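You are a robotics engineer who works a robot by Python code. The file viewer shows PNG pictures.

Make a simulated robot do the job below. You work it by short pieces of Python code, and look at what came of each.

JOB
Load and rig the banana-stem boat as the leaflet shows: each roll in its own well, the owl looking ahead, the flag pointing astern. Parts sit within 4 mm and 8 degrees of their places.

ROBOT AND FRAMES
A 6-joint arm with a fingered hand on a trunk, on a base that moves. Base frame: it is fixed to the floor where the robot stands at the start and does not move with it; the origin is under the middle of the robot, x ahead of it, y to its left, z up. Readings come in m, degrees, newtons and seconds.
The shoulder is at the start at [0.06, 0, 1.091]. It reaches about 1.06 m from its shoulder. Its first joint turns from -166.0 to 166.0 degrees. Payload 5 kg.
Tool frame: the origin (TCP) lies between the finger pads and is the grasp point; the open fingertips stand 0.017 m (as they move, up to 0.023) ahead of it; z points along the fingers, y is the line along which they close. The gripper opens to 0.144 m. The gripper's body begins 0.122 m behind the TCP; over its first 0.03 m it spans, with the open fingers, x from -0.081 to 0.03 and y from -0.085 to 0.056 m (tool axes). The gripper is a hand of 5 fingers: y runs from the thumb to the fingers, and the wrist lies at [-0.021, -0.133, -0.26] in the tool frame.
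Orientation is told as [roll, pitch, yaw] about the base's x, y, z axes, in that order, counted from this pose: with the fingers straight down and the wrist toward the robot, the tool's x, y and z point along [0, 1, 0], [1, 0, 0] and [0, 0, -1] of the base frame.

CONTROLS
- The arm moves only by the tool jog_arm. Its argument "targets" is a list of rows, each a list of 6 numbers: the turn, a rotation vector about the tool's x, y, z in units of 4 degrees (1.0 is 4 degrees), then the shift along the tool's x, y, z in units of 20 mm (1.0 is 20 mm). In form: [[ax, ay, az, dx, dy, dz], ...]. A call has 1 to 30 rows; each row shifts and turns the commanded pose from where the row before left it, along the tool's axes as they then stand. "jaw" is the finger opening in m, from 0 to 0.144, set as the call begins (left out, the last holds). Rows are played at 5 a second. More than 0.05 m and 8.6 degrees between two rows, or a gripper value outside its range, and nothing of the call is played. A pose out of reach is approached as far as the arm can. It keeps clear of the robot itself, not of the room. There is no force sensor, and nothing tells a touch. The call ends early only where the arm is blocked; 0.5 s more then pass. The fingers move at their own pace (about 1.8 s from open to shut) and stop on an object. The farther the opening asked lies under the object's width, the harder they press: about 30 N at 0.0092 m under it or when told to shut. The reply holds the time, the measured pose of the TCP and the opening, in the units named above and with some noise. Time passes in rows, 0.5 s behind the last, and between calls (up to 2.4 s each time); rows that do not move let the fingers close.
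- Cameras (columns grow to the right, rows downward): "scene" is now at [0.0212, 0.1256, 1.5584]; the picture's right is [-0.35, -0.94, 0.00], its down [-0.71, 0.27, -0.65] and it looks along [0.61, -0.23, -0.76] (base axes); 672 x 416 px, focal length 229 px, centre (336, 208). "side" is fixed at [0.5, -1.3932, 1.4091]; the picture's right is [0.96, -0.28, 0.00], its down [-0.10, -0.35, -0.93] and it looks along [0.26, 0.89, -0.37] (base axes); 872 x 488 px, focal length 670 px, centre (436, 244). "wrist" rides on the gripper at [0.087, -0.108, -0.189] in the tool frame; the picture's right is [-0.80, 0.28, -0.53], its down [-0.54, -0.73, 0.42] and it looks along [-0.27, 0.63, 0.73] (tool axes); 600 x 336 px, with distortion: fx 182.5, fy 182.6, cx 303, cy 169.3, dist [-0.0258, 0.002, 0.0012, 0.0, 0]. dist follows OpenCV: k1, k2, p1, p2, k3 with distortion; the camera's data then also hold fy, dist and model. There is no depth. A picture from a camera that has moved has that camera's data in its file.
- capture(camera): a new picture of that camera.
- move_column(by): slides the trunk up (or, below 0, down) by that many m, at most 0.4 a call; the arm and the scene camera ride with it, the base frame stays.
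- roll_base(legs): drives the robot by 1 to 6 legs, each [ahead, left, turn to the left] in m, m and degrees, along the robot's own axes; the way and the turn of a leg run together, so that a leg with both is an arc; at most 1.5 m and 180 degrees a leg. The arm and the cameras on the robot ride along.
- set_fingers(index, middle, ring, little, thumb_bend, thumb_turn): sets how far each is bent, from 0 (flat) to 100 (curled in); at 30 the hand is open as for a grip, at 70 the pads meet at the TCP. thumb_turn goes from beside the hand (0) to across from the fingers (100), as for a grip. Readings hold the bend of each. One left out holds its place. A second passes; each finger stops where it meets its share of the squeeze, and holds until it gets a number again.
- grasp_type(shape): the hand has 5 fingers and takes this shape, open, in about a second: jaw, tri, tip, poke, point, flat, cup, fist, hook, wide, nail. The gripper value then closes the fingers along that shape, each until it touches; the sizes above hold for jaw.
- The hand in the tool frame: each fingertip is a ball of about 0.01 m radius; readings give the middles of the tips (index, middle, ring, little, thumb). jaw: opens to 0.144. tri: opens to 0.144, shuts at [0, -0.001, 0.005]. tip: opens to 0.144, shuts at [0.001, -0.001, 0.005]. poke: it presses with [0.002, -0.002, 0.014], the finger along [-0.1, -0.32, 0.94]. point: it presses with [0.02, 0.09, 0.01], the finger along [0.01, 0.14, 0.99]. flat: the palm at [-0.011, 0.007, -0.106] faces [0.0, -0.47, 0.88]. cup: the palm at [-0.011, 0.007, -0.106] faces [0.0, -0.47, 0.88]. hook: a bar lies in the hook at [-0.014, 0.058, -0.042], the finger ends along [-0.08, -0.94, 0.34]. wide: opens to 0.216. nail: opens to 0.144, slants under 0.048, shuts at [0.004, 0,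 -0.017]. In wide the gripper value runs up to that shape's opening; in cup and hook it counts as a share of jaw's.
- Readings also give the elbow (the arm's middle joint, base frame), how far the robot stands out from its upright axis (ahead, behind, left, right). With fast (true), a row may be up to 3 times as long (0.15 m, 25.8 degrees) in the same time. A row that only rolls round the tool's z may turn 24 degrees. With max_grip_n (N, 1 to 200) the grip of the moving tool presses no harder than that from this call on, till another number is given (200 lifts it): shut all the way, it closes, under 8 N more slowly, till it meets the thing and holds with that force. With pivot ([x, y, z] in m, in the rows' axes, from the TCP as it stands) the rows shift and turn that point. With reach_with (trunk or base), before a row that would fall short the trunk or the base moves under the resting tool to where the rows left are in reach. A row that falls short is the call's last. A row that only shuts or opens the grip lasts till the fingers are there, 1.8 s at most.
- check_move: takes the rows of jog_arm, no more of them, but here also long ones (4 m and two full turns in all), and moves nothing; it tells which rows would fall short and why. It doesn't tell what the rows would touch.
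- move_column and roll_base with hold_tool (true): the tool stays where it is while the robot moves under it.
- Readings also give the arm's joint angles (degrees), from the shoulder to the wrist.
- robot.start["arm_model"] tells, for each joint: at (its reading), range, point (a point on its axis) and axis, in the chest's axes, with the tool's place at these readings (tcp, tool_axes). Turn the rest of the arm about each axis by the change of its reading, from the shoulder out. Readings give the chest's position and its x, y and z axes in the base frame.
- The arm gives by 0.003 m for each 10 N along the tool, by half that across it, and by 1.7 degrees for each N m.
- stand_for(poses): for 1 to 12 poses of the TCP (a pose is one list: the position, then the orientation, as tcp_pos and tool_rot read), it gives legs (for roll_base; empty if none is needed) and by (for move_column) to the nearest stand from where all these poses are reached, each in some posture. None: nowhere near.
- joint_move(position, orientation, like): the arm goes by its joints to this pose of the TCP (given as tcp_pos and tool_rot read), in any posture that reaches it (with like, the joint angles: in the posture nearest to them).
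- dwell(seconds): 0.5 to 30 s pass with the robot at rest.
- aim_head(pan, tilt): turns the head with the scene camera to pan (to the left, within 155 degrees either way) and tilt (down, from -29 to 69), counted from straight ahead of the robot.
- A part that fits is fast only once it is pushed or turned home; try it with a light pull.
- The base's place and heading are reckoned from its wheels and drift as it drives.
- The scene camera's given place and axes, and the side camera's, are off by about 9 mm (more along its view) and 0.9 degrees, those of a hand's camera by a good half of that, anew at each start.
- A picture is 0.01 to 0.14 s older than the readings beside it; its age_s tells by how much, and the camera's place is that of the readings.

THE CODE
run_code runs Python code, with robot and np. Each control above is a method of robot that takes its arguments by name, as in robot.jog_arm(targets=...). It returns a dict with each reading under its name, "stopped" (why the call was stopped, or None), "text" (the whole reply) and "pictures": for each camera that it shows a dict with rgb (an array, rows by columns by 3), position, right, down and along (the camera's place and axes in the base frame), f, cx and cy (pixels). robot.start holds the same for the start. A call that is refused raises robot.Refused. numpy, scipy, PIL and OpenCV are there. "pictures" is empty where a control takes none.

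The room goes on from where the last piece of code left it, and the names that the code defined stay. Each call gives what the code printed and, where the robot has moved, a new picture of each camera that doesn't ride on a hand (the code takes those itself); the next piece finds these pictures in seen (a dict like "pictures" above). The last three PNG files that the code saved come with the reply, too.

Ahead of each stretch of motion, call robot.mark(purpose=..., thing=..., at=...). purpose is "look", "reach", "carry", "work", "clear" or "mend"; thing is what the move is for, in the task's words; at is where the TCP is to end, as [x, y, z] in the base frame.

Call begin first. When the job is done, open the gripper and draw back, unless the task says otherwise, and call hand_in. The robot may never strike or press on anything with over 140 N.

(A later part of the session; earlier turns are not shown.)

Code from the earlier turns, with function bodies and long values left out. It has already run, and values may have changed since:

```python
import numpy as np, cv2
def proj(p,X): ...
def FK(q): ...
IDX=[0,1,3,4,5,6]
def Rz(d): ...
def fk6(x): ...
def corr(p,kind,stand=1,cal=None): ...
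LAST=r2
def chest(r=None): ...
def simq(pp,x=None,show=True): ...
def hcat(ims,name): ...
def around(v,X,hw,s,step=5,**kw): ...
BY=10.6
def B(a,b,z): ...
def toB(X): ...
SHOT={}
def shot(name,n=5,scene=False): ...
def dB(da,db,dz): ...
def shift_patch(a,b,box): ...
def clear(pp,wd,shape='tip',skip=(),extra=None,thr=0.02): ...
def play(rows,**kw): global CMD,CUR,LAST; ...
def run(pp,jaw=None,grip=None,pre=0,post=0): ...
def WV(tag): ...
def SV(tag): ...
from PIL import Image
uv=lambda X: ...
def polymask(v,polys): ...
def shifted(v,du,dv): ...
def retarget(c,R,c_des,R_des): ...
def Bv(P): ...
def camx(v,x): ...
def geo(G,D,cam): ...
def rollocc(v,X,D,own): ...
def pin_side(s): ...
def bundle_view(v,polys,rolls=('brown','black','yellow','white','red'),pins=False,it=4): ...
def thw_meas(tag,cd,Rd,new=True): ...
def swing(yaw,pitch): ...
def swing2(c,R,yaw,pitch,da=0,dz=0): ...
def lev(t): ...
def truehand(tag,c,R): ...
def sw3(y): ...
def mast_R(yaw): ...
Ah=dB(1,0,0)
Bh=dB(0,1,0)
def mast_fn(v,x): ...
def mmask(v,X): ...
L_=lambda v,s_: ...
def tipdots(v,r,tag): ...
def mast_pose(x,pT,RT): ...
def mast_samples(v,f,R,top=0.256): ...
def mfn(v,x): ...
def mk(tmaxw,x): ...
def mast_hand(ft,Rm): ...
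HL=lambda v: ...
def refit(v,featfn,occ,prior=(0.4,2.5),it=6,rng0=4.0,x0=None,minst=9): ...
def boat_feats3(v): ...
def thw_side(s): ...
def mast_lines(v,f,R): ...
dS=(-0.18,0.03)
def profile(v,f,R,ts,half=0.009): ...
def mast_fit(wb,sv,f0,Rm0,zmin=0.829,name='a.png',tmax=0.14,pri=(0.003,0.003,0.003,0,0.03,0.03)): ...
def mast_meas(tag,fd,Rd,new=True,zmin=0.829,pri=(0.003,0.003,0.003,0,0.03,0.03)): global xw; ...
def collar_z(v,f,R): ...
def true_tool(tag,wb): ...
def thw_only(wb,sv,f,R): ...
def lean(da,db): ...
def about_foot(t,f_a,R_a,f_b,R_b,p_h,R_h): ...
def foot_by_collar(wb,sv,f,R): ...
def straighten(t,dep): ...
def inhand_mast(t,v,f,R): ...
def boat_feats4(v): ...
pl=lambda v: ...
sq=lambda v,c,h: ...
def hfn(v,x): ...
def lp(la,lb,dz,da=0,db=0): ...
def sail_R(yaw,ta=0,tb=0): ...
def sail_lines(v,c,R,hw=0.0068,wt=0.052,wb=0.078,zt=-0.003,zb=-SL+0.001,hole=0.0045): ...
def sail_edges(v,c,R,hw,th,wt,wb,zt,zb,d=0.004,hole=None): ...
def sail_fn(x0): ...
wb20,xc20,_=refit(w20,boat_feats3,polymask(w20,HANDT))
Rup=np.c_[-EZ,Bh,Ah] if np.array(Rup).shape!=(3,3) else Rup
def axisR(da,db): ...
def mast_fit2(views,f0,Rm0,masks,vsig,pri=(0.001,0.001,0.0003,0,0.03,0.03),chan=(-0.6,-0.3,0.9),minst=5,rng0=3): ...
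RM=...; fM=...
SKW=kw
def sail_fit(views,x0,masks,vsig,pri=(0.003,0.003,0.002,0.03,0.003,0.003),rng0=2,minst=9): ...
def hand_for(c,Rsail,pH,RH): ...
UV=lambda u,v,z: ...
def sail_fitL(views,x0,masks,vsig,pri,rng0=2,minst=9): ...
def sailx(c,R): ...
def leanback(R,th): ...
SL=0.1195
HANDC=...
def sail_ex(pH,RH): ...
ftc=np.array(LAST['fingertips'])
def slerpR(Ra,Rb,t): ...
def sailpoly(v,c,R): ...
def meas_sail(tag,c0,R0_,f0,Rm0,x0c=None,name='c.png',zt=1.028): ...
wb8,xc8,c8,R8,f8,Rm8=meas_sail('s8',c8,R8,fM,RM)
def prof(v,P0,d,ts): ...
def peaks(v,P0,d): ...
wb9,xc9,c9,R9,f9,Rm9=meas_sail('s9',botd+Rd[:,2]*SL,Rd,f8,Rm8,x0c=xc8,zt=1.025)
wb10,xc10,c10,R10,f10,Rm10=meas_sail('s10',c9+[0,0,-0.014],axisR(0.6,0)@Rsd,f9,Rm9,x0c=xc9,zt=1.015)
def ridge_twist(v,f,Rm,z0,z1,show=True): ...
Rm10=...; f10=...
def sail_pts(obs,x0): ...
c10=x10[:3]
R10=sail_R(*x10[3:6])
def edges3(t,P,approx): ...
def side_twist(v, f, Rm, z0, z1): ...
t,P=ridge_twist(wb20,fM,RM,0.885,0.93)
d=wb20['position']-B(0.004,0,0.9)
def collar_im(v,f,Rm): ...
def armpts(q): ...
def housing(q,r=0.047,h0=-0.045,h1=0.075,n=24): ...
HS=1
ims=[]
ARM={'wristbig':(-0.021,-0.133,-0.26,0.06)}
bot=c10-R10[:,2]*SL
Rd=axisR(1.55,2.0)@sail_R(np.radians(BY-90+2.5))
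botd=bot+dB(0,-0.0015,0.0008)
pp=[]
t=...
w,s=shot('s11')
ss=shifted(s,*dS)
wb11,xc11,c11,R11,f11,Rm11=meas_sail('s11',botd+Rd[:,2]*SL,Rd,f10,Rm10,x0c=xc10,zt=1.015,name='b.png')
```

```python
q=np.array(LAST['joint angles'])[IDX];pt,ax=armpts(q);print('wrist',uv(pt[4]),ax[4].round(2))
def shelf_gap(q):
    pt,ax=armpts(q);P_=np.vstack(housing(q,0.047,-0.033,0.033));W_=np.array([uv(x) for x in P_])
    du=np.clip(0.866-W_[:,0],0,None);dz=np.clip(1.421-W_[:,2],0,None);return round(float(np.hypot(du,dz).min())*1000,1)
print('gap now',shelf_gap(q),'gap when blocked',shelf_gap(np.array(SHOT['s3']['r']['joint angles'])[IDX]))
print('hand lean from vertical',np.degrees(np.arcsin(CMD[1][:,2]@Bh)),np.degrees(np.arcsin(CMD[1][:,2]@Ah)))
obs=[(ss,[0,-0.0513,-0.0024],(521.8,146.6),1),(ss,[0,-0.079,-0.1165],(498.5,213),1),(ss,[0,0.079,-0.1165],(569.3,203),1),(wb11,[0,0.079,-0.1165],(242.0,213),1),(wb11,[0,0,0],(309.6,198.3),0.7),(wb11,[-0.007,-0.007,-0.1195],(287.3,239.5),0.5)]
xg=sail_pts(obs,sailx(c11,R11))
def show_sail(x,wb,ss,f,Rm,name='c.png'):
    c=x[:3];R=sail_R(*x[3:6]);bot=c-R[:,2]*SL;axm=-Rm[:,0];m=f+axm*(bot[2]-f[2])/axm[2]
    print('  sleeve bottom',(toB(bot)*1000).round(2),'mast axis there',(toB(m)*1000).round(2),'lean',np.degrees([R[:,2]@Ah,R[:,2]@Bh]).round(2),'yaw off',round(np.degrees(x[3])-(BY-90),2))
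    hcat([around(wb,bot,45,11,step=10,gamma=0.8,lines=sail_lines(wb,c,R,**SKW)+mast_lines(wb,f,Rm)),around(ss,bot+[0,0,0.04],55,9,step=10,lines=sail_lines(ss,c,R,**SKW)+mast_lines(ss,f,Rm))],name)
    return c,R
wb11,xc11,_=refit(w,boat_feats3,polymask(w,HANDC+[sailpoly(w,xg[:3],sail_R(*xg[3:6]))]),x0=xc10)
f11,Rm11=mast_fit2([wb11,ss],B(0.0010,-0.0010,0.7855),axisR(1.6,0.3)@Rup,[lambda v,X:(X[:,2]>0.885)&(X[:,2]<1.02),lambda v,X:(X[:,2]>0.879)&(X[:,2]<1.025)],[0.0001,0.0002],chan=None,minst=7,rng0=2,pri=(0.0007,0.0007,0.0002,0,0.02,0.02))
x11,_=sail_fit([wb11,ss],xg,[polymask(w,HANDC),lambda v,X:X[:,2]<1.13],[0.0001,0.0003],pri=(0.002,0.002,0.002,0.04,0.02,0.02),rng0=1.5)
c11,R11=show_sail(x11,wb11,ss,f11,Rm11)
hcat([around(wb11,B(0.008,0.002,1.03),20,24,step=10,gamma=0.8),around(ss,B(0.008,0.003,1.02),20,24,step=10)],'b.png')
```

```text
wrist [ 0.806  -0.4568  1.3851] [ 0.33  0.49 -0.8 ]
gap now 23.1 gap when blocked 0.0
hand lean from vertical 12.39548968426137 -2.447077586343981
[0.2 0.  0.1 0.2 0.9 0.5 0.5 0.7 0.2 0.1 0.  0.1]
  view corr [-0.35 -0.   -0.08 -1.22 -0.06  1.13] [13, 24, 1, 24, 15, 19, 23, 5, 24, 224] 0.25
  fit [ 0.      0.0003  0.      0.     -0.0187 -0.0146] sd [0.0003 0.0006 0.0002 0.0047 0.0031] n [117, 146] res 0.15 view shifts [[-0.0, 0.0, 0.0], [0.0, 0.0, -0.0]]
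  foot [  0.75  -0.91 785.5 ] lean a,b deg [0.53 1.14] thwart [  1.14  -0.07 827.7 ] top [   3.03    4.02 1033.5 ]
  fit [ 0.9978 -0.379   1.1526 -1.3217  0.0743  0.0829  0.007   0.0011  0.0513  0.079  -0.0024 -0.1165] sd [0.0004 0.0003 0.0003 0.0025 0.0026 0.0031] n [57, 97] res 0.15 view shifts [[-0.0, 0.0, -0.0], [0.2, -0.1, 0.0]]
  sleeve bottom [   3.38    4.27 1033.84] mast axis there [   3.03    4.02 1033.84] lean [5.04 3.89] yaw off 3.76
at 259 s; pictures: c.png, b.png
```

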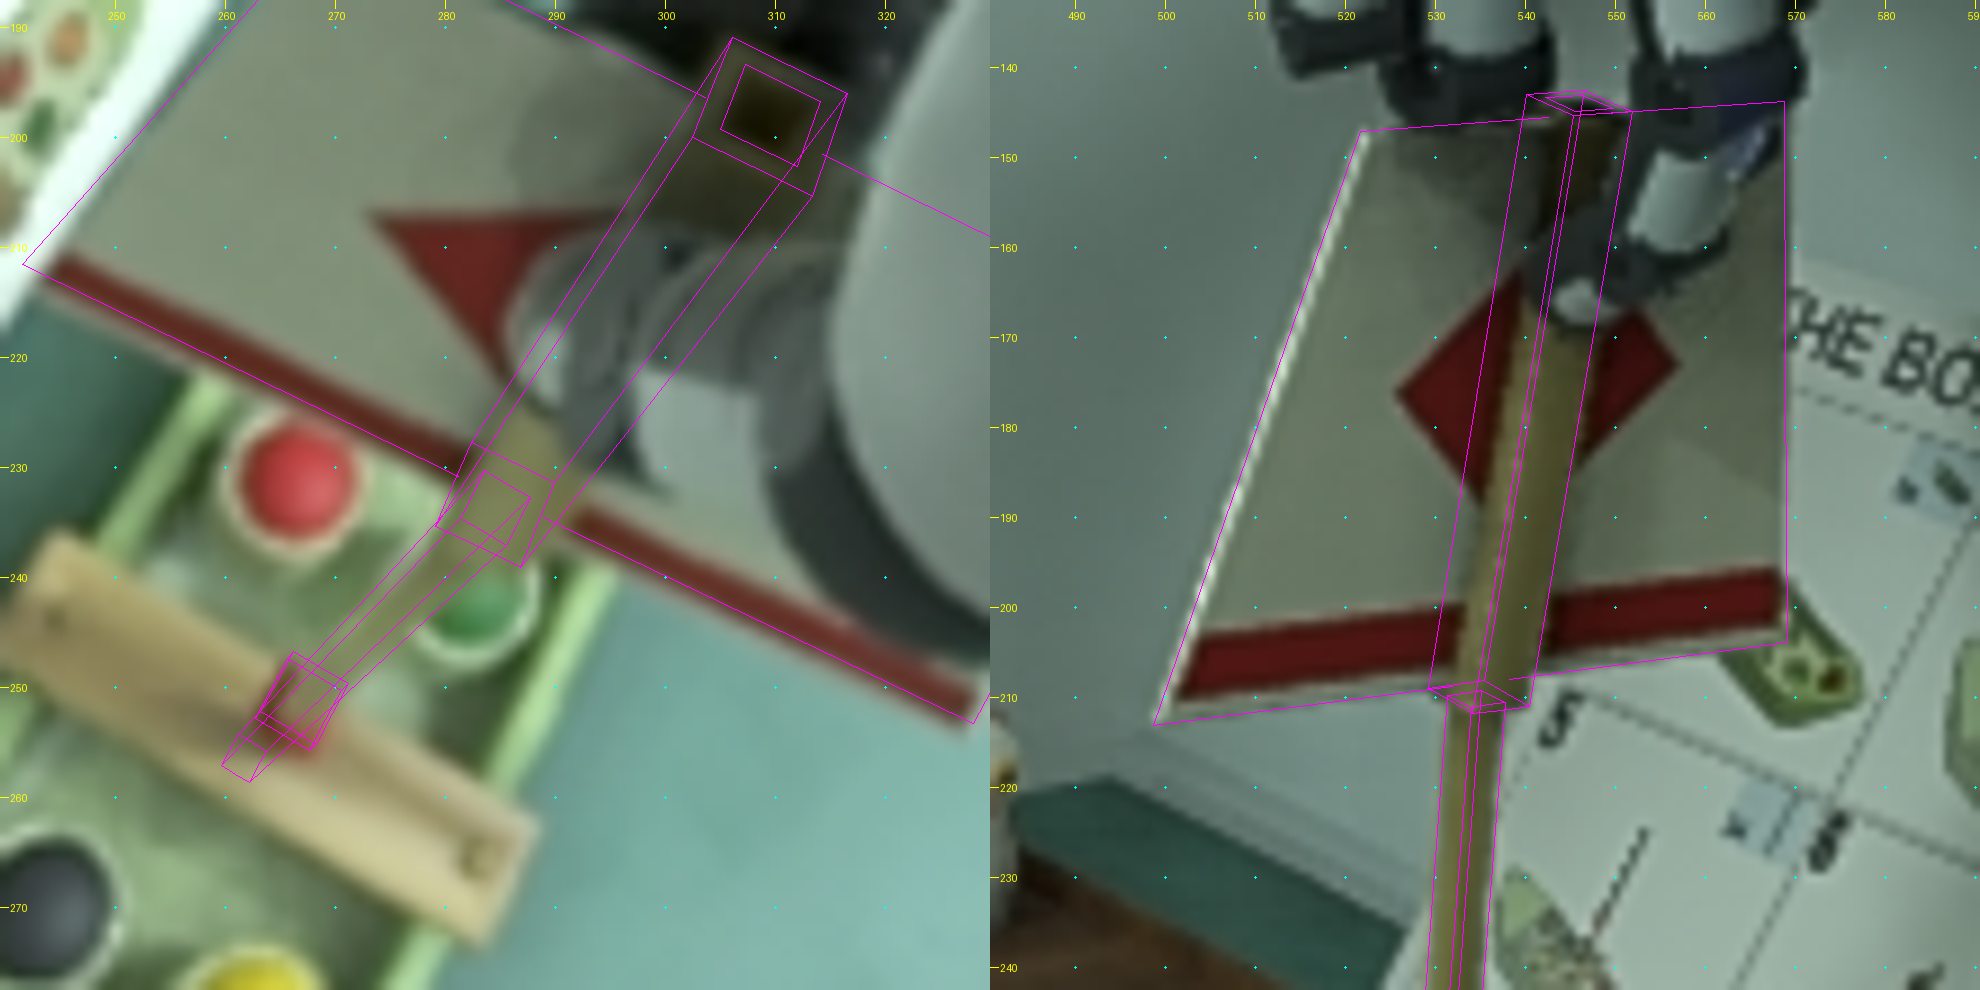

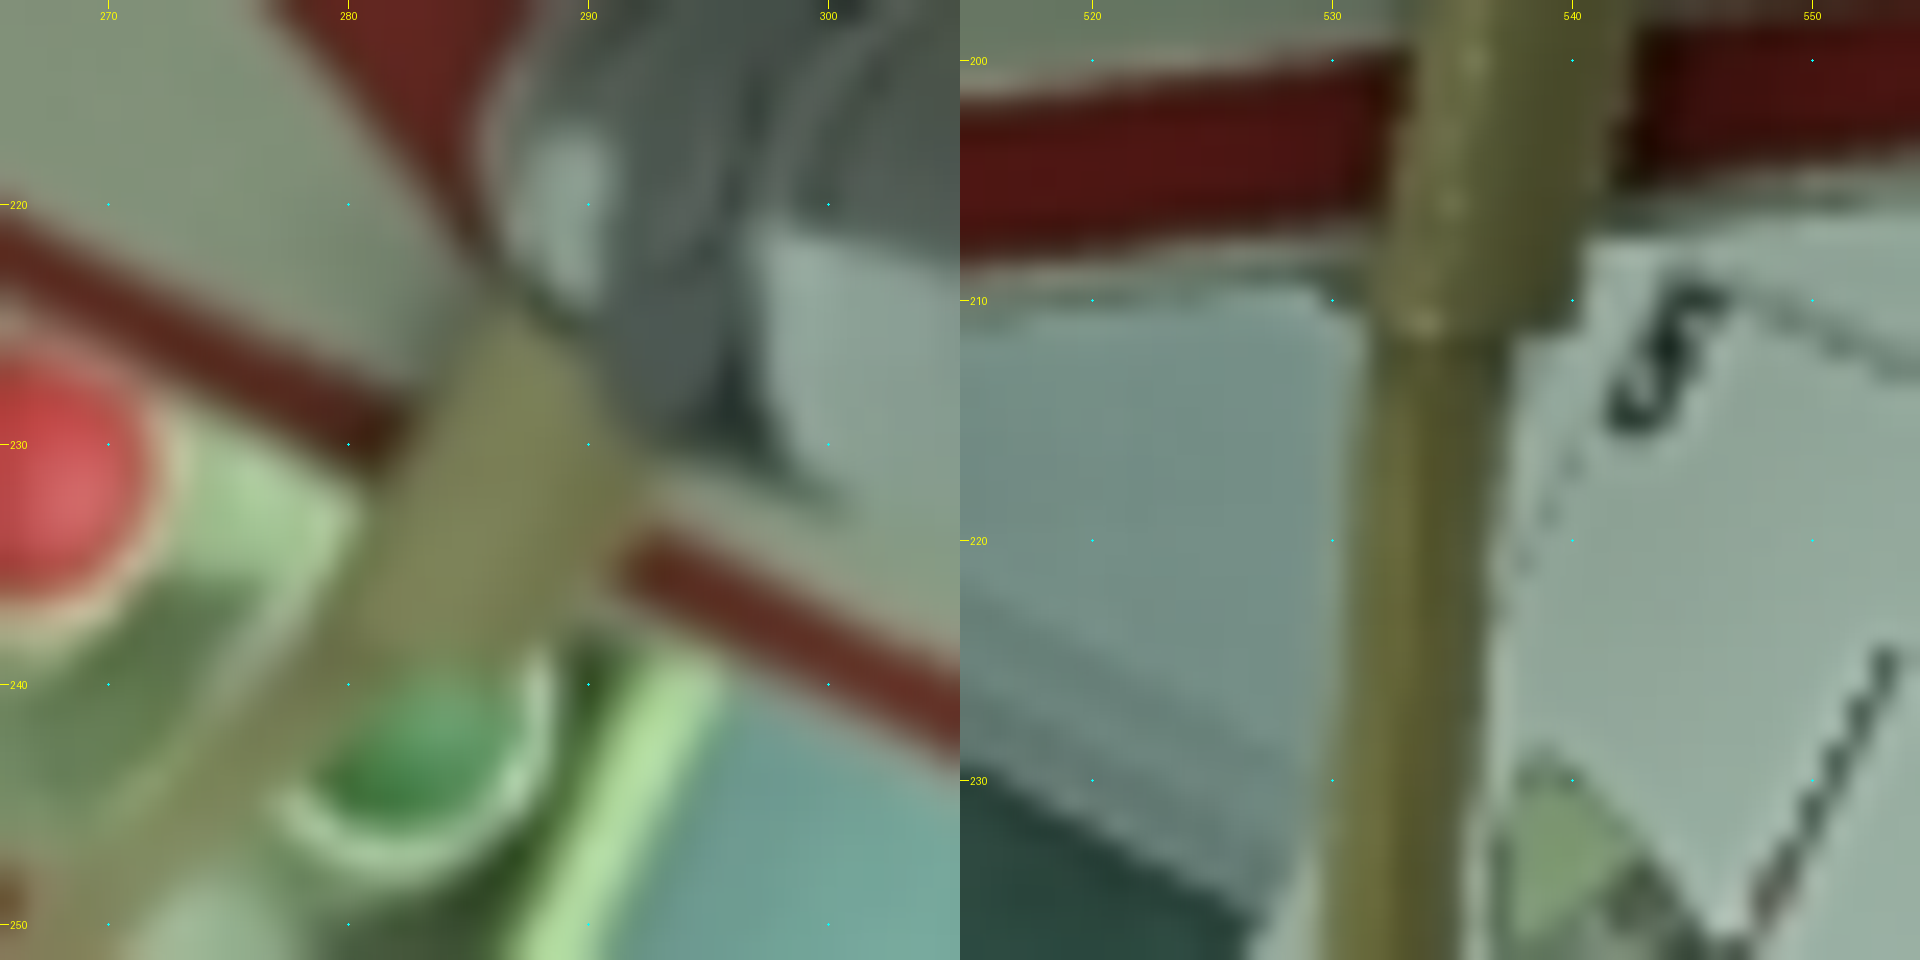

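```python
bot=c11-R11[:,2]*SL
Rd=axisR(0.2,0.001)@sail_R(np.radians(BY-90+3.0));botd=B(0.0008,-0.0003,bot[2])
pp=[retarget(bot,R11,bot+(botd-bot)*t,slerpR(R11,Rd,t)) for t in(0.12,0.35,0.62,0.85,1.0)]
qq=simq(pp);gaps=[shelf_gap(x[:6]) for x in qq];print(gaps,clear(pp,ftc,'tri',skip=('sail','mast'),thr=0.05));assert min(gaps)>20
r=run(pp)
def meas2(tag,bot0,Rs0,f0,Rm0,x0c,zt=1.025,name='c.png'):
    w=WV(tag);ss=shifted(SV(tag),*dS);c0=bot0+Rs0[:,2]*SL
    occ=polymask(w,HANDC+[sailpoly(w,c0,Rs0)])
    wb,xc,_=refit(w,boat_feats3,occ,x0=x0c)
    f,Rm=mast_fit2([wb,ss],f0,Rm0,[lambda v,X:(X[:,2]>0.885)&occ(w,X),lambda v,X:(X[:,2]>0.879)&(X[:,2]<zt)],[0.0001,0.0002],chan=None,minst=7,rng0=2,pri=(0.0005,0.0005,0.0002,0,0.015,0.015))
    x,_=sail_fit([wb,ss],sailx(c0,Rs0),[polymask(w,HANDC),lambda v,X:X[:,2]<c0[2]-0.025],[0.0001,0.0003],pri=(0.002,0.002,0.003,0.04,0.025,0.025),rng0=2.5)
    c,R=show_sail(x,wb,ss,f,Rm,name)
    return wb,xc,c,R,f,Rm
w,s=shot('s12');print(LAST['fingertips']);ss=shifted(s,*dS)
wb12,xc12,c12,R12,f12,Rm12=meas2('s12',botd,Rd,B(0.0007,-0.0008,0.7855),axisR(0.02,0.1)@Rup,xc11)
hcat([around(wb12,B(0.002,0.0,1.03),20,24,step=10,gamma=0.8),around(ss,B(0.002,0.0,1.02),20,24,step=10)],'b.png')
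```

```text
rows 5 q end [  7.   6. 100. -63.  68.  83.] min [  7.   6.  93. -63.  68.  73.] max [ 10.  10. 100. -57.  71.  83.] err 0.0 sv 10.4 step 3.1
[26.5, 32.7, 39.9, 46.4, 50.6] {'shelf': (10.7, 'wrist', 0)}
t 260.8 cmd [ 0.9857 -0.3675  1.1328] pic-cmd [-1.3 -0.6 -0.2] read-cmd [-1.2  1.7 -0.6] drot [-0.15  0.03  0.09] w 0.008 stopped None q [  7.2   5.7  99.8 -63.4  67.7  83.2] chest z 1.091
[[0.0116, 0.0111, 0.0065], [-0.0126, 0.0139, 0.0052], [-0.0365, -0.0056, -0.0924], [-0.0533, -0.0067, -0.0998], [0.0002, -0.0153, 0.004]]
  view corr [-0.35 -0.18 -0.1  -0.7   1.    1.49] [4, 24, 6, 24, 19, 23, 22, 12, 24, 220] 0.21
  fit [ 0.0003 -0.0001 -0.      0.      0.0079 -0.001 ] sd [0.0003 0.0005 0.0002 0.0034 0.0023] n [92, 142] res 0.17 view shifts [[0.0, 0.0, -0.0], [0.0, -0.0, -0.0]]
  foot [  0.83  -0.47 785.5 ] lean a,b deg [0.47 0.16] thwart [  1.18  -0.36 827.7 ] top [   2.89    0.22 1033.5 ]
  fit [ 0.9811 -0.371   1.153  -1.307   0.0249 -0.0123  0.007   0.0011  0.0513  0.079  -0.0024 -0.1165] sd [0.0003 0.0008 0.0003 0.0026 0.0072 0.003 ] n [56, 99] res 0.18 view shifts [[-0.0, 0.0, -0.0], [0.3, -0.1, 0.1]]
  sleeve bottom [   0.27   -0.55 1033.6 ] mast axis there [   2.89    0.22 1033.6 ] lean [ 1.27 -0.95] yaw off 4.6
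at 261 s; pictures: scene, side, c.png, b.png
```

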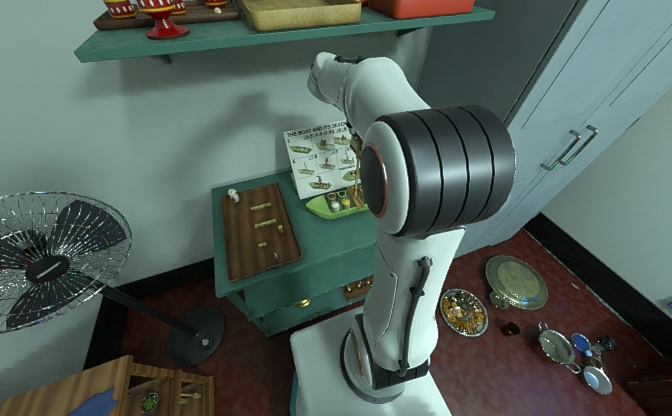

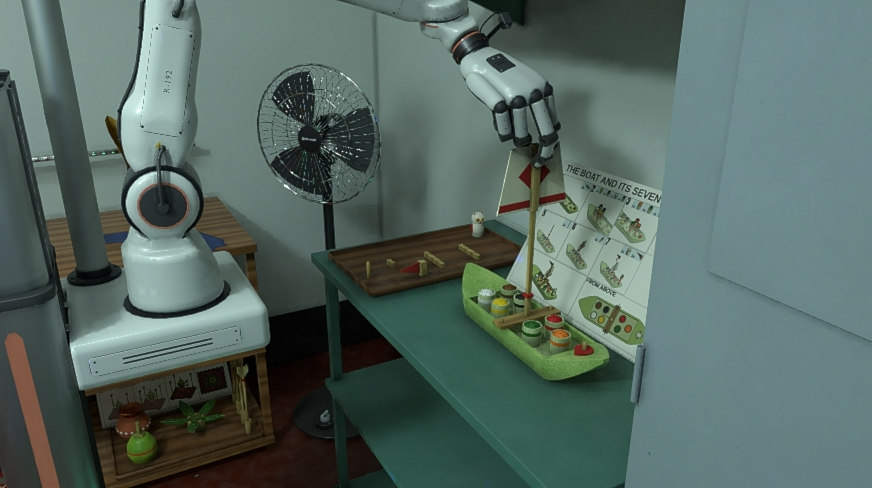

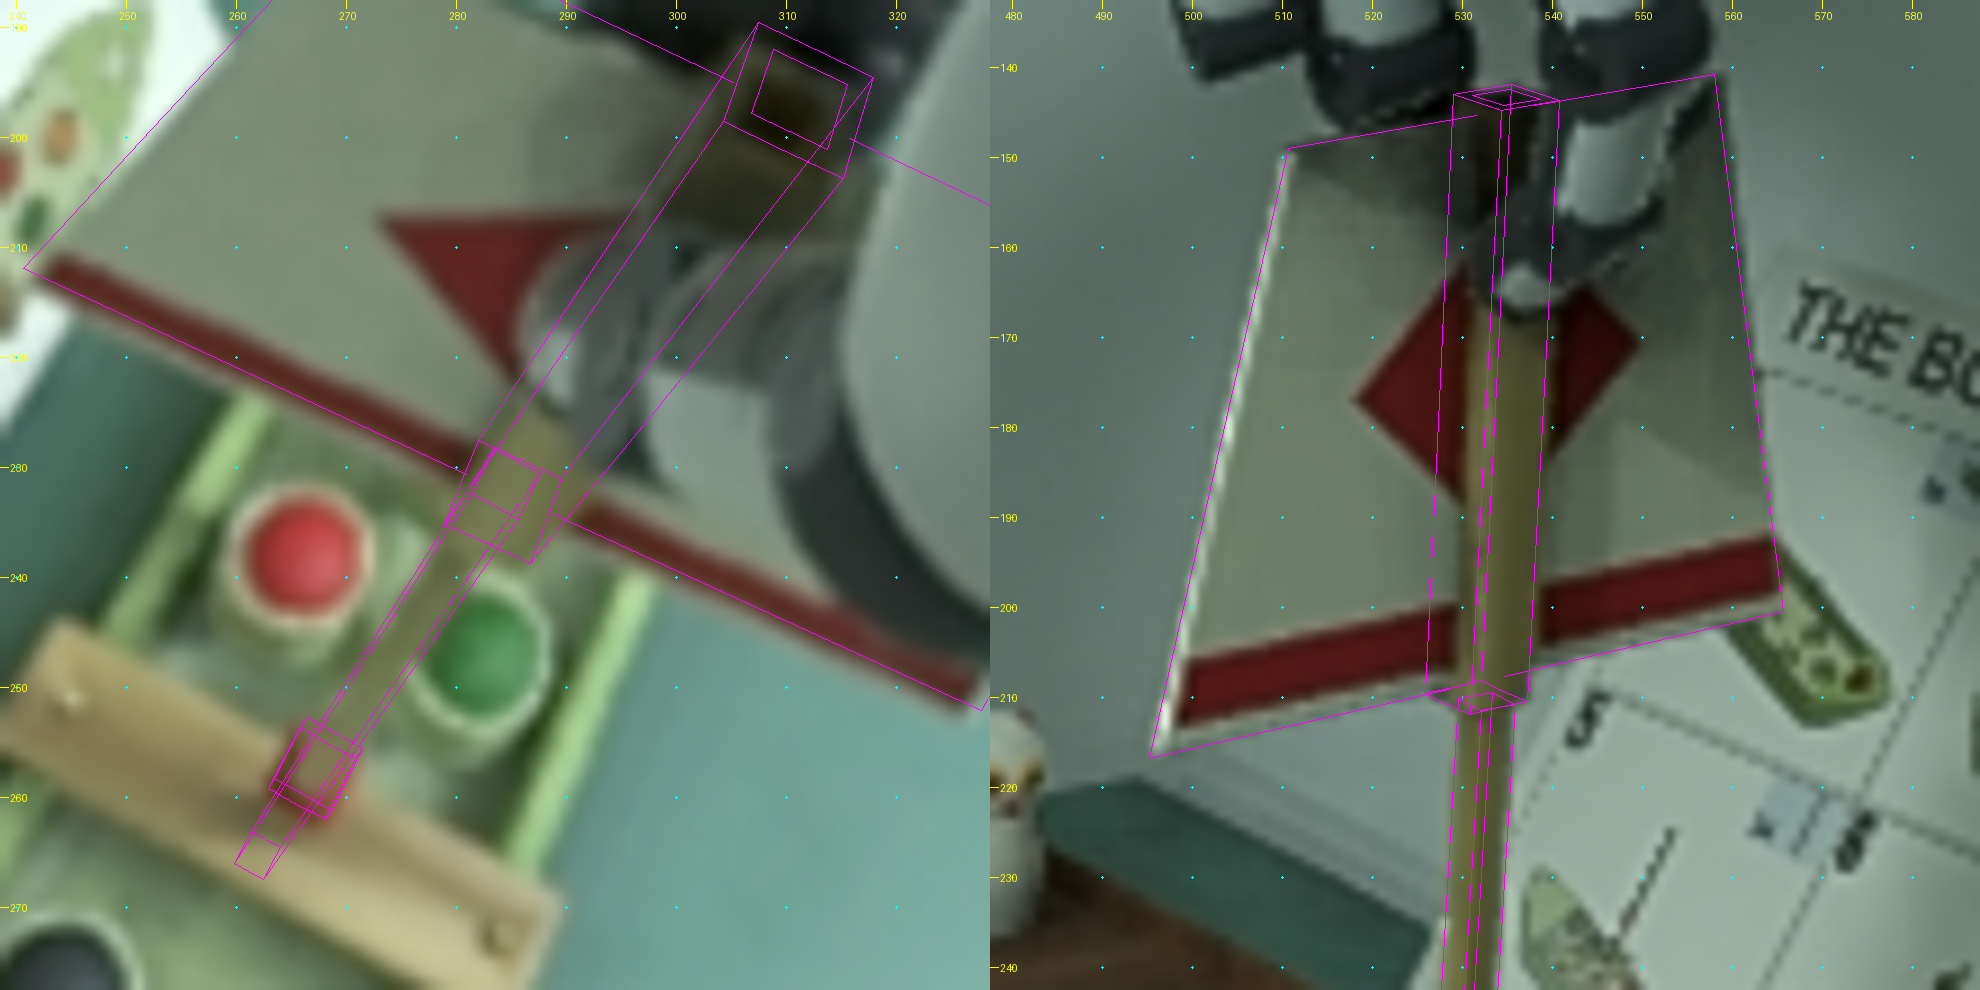

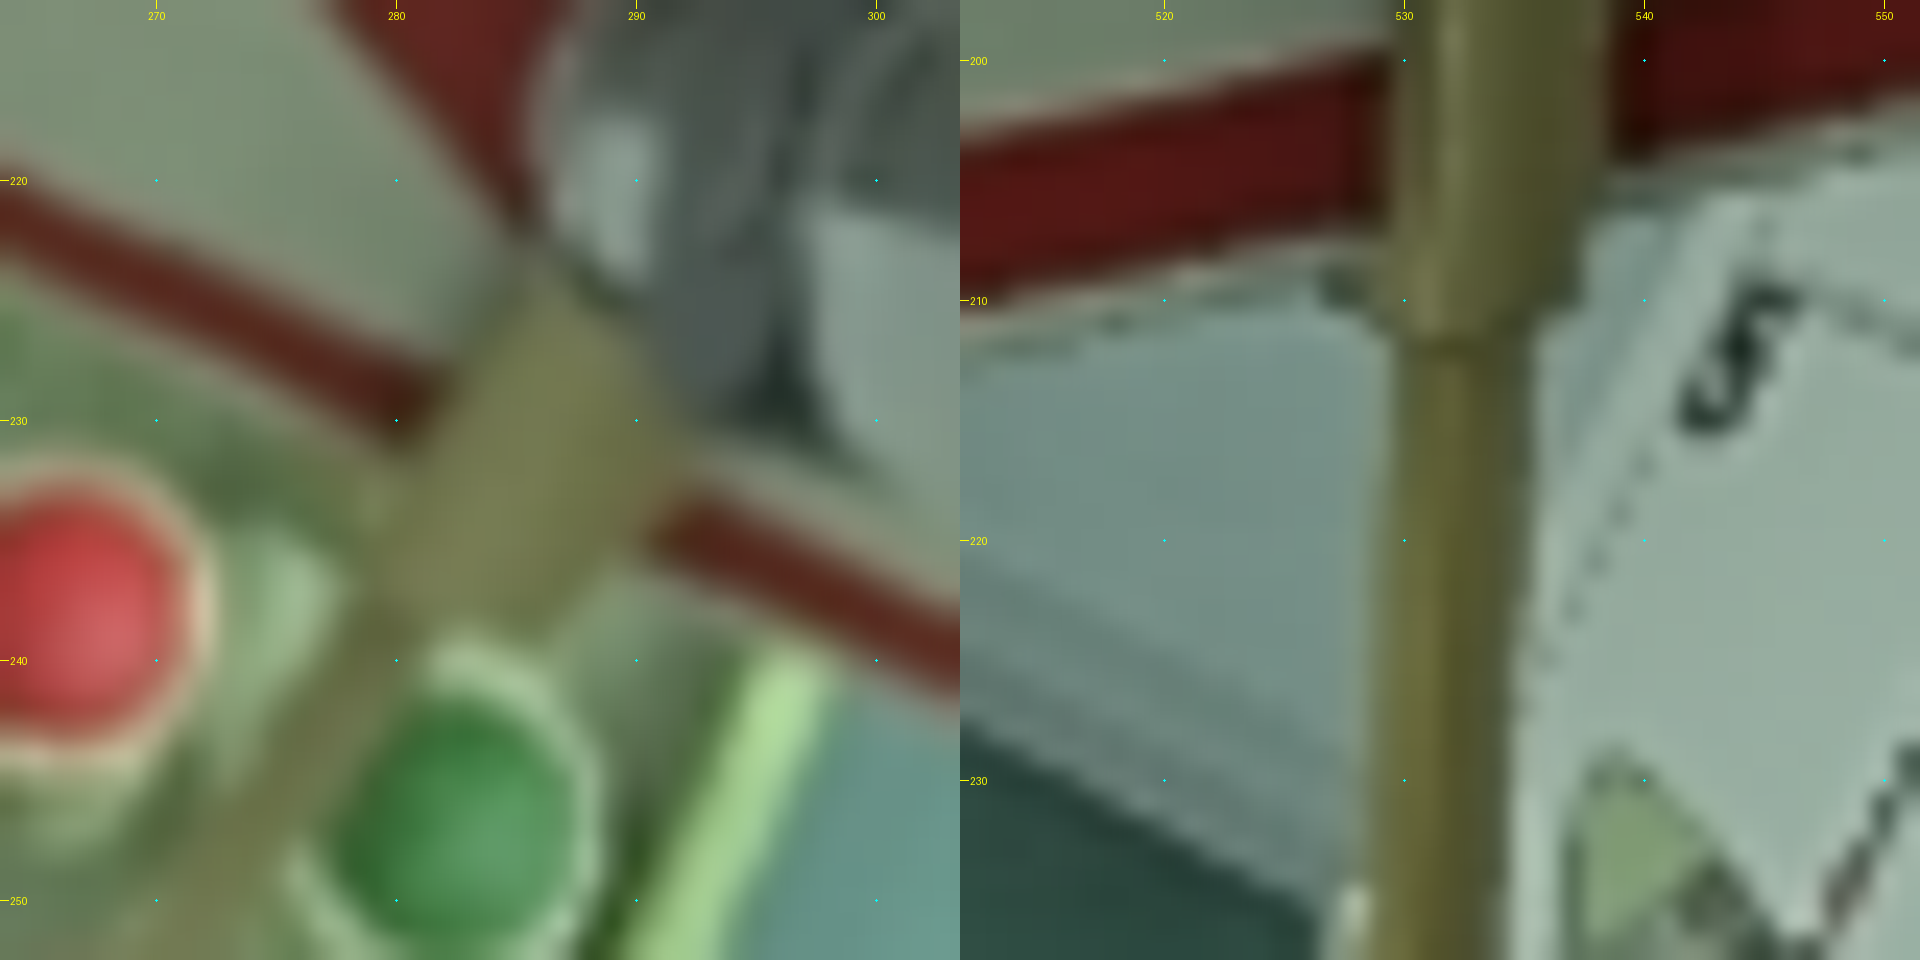

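```python
p,R=CMD
robot.mark(purpose='carry',thing='sail',at=(p+[0,0,-0.16]).tolist())
r=run([(p+dB(0.0008,0.0006,0),R),(p+dB(0.0009,0.0007,-0.001),R),(p+dB(0.0009,0.0007,-0.0022),R),(p+dB(0.0009,0.0007,-0.0035),R)])
w,s=shot('s13');print(LAST['fingertips']);ss=shifted(s,*dS)
b12=c12-R12[:,2]*SL
wb13,xc13,c13,R13,f13,Rm13=meas2('s13',b12+dB(0.0015,0.0007,-0.0025),axisR(0.3,-0.5)@sail_R(np.radians(BY-90+4)),f12,Rm12,xc12,zt=1.02)
hcat([around(shifted(SV('s12'),*dS),B(0.002,0.0,1.02),20,24,step=10),around(ss,B(0.002,0.0,1.02),20,24,step=10)],'b.png')
```

```text
t 261.8 cmd [ 0.9865 -0.3682  1.1293] pic-cmd [-1.4 -1.3  0.2] read-cmd [-0.1 -0.2 -0.6] drot [0.03 0.16 0.01] w 0.008 stopped None q [  7.5   6.   99.8 -63.3  67.4  83.2] chest z 1.091
[[0.0116, 0.0111, 0.0065], [-0.0126, 0.0139, 0.0052], [-0.0365, -0.0056, -0.0924], [-0.0533, -0.0067, -0.0998], [0.0002, -0.0153, 0.004]]
  view corr [-0.26 -0.13 -0.03 -0.64  0.13  0.64] [9, 24, 3, 24, 21, 21, 23, 11, 24, 225] 0.22
  fit [ 0.0002 -0.     -0.      0.      0.0048  0.0035] sd [0.0003 0.0005 0.0002 0.0036 0.0024] n [104, 138] res 0.17 view shifts [[0.0, -0.0, -0.0], [0.0, 0.0, 0.0]]
  foot [  0.86  -0.31 785.5 ] lean a,b deg [ 0.75 -0.04] thwart [  1.41  -0.33 827.7 ] top [   4.11   -0.48 1033.5 ]
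  fit [ 0.9823 -0.3727  1.1507 -1.3065  0.0251 -0.0115  0.007   0.0011  0.0513  0.079  -0.0024 -0.1165] sd [0.0003 0.0008 0.0003 0.0027 0.0072 0.003 ] n [54, 91] res 0.16 view shifts [[-0.0, 0.0, -0.0], [0.3, -0.1, 0.1]]
  sleeve bottom [   2.14    0.18 1031.24] mast axis there [   4.08   -0.47 1031.24] lean [ 1.29 -0.91] yaw off 4.63
at 262 s; pictures: scene, side, c.png, b.png
```

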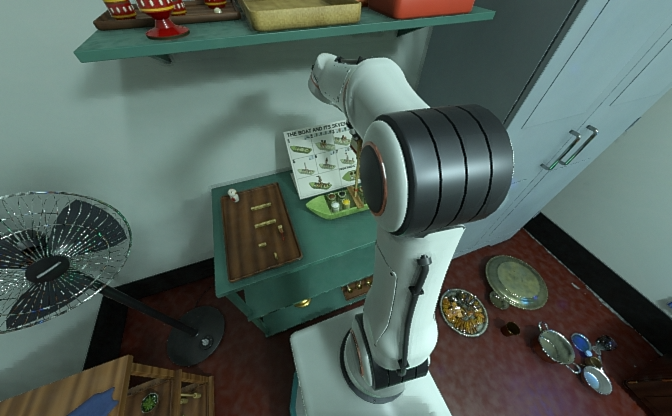

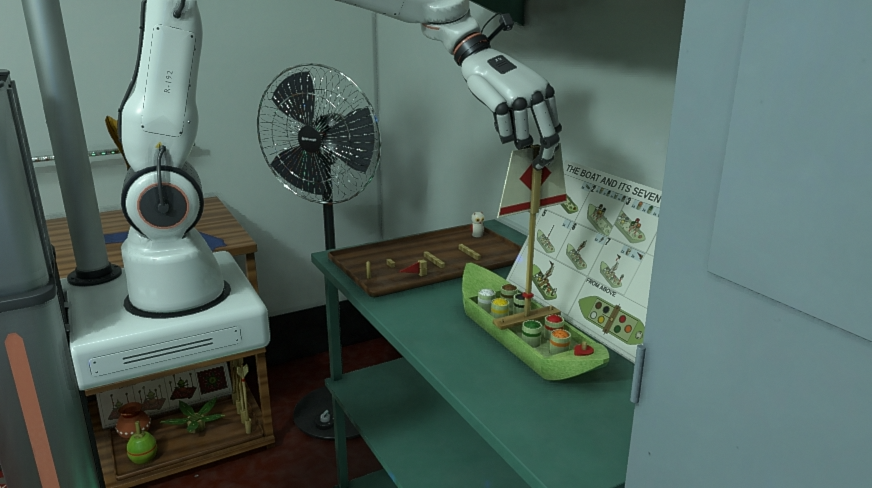

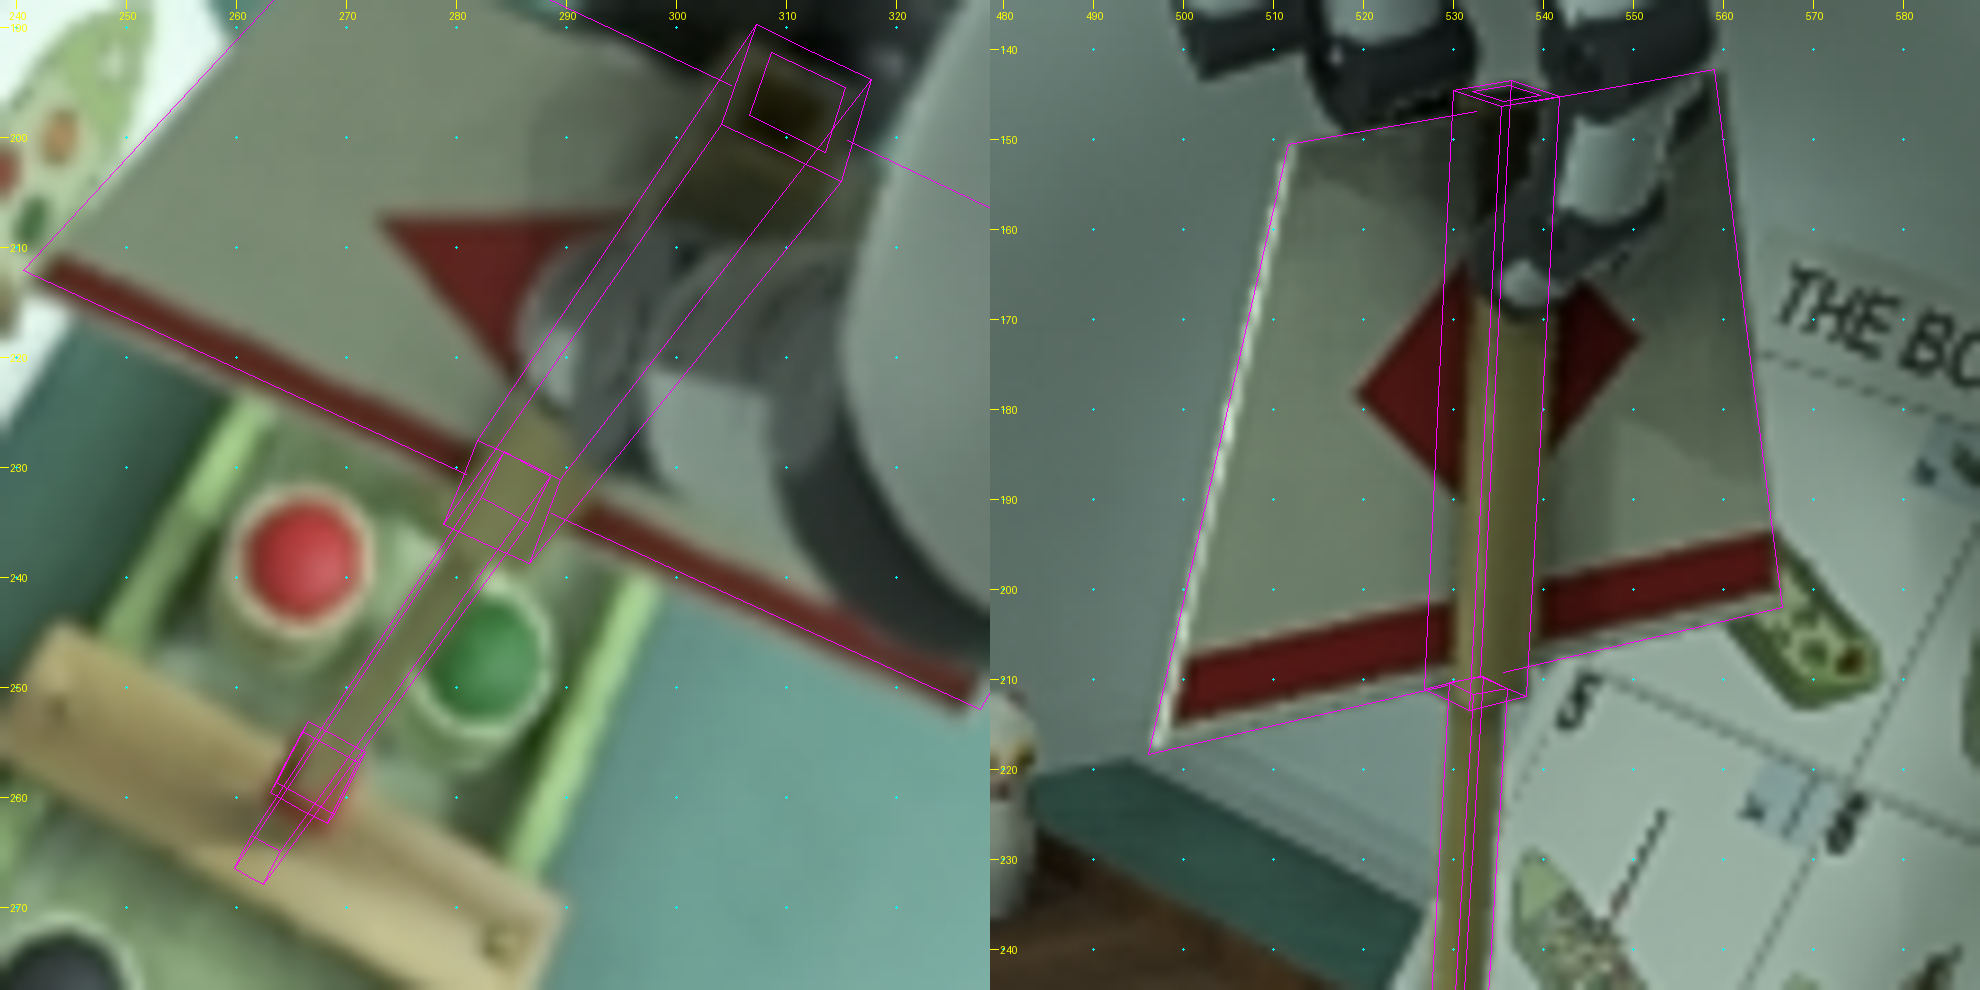

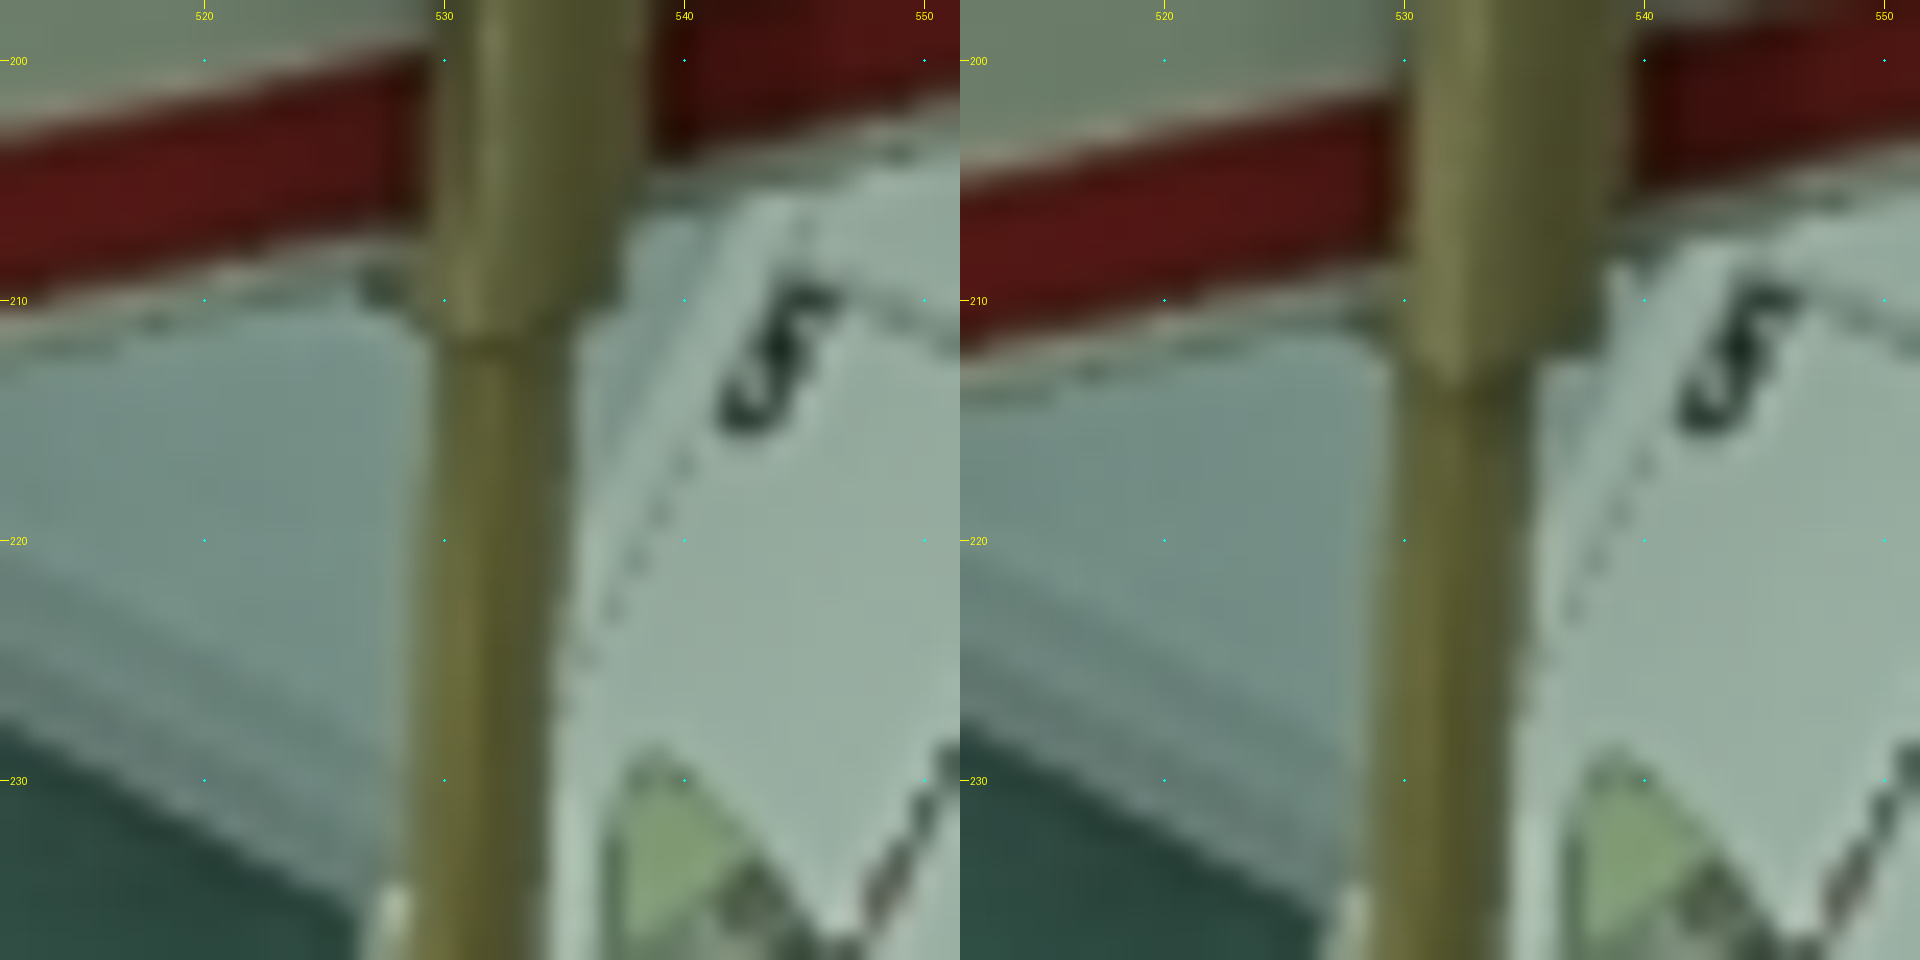

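```python
def inhand_shift(tagA,tagB):
    A=SHOT[tagA]['w']['rgb'].astype(np.float32);B_=SHOT[tagB]['w']['rgb'].astype(np.float32);out=[]
    for box in[(268,201,286,220),(296,230,312,244)]:
        out.append(np.round(shift_patch(SHOT[tagA]['w'],SHOT[tagB]['w'],box),2))
    return out
p,R=CMD
r=run([(p+dB(0,0,-z),R) for z in(0.0015,0.0035,0.006)])
w,s=shot('s14');print(LAST['fingertips']);ss=shifted(s,*dS)
b13=c13-R13[:,2]*SL
wb14,xc14,c14,R14,f14,Rm14=meas2('s14',b13+dB(0,0,-0.006),R13,f13,Rm13,xc13,zt=1.015)
hcat([around(shifted(SV('s13'),*dS),B(0.002,0.0,1.02),20,24,step=10),around(ss,B(0.002,0.0,1.02),20,24,step=10)],'b.png')
```

```text
t 262.8 cmd [ 0.9865 -0.3682  1.1233] pic-cmd [ 0.6  1.1 -1.1] read-cmd [0.7 1.4 0.2] drot [-0.06  0.16  0.1 ] w 0.008 stopped None q [  7.4   6.4 100.4 -63.5  66.6  84.3] chest z 1.0911
[[0.0116, 0.0111, 0.0065], [-0.0126, 0.0139, 0.0052], [-0.0365, -0.0056, -0.0924], [-0.0533, -0.0067, -0.0998], [0.0002, -0.0153, 0.004]]
  view corr [-0.16 -0.04 -0.08 -0.25  0.32  0.85] [10, 24, 4, 24, 20, 24, 23, 12, 24, 215] 0.23
  fit [-0.0001  0.      0.      0.     -0.0027 -0.0053] sd [0.0003 0.0005 0.0002 0.0036 0.0024] n [91, 134] res 0.15 view shifts [[-0.0, -0.0, 0.0], [0.0, 0.0, 0.0]]
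  foot [  0.83  -0.4  785.5 ] lean a,b deg [0.59 0.26] thwart [  1.27  -0.21 827.7 ] top [   3.39    0.74 1033.5 ]
  fit [ 0.9837 -0.3724  1.1435 -1.306   0.0328 -0.0091  0.007   0.0011  0.0513  0.079  -0.0024 -0.1165] sd [0.0003 0.0009 0.0003 0.0026 0.0073 0.0031] n [56, 94] res 0.17 view shifts [[-0.0, 0.0, -0.0], [0.2, -0.1, 0.1]]
  sleeve bottom [   1.14    1.49 1024.07] mast axis there [   3.3     0.69 1024.07] lean [ 1.75 -0.86] yaw off 4.66
at 263 s; pictures: scene, side, c.png, b.png
```

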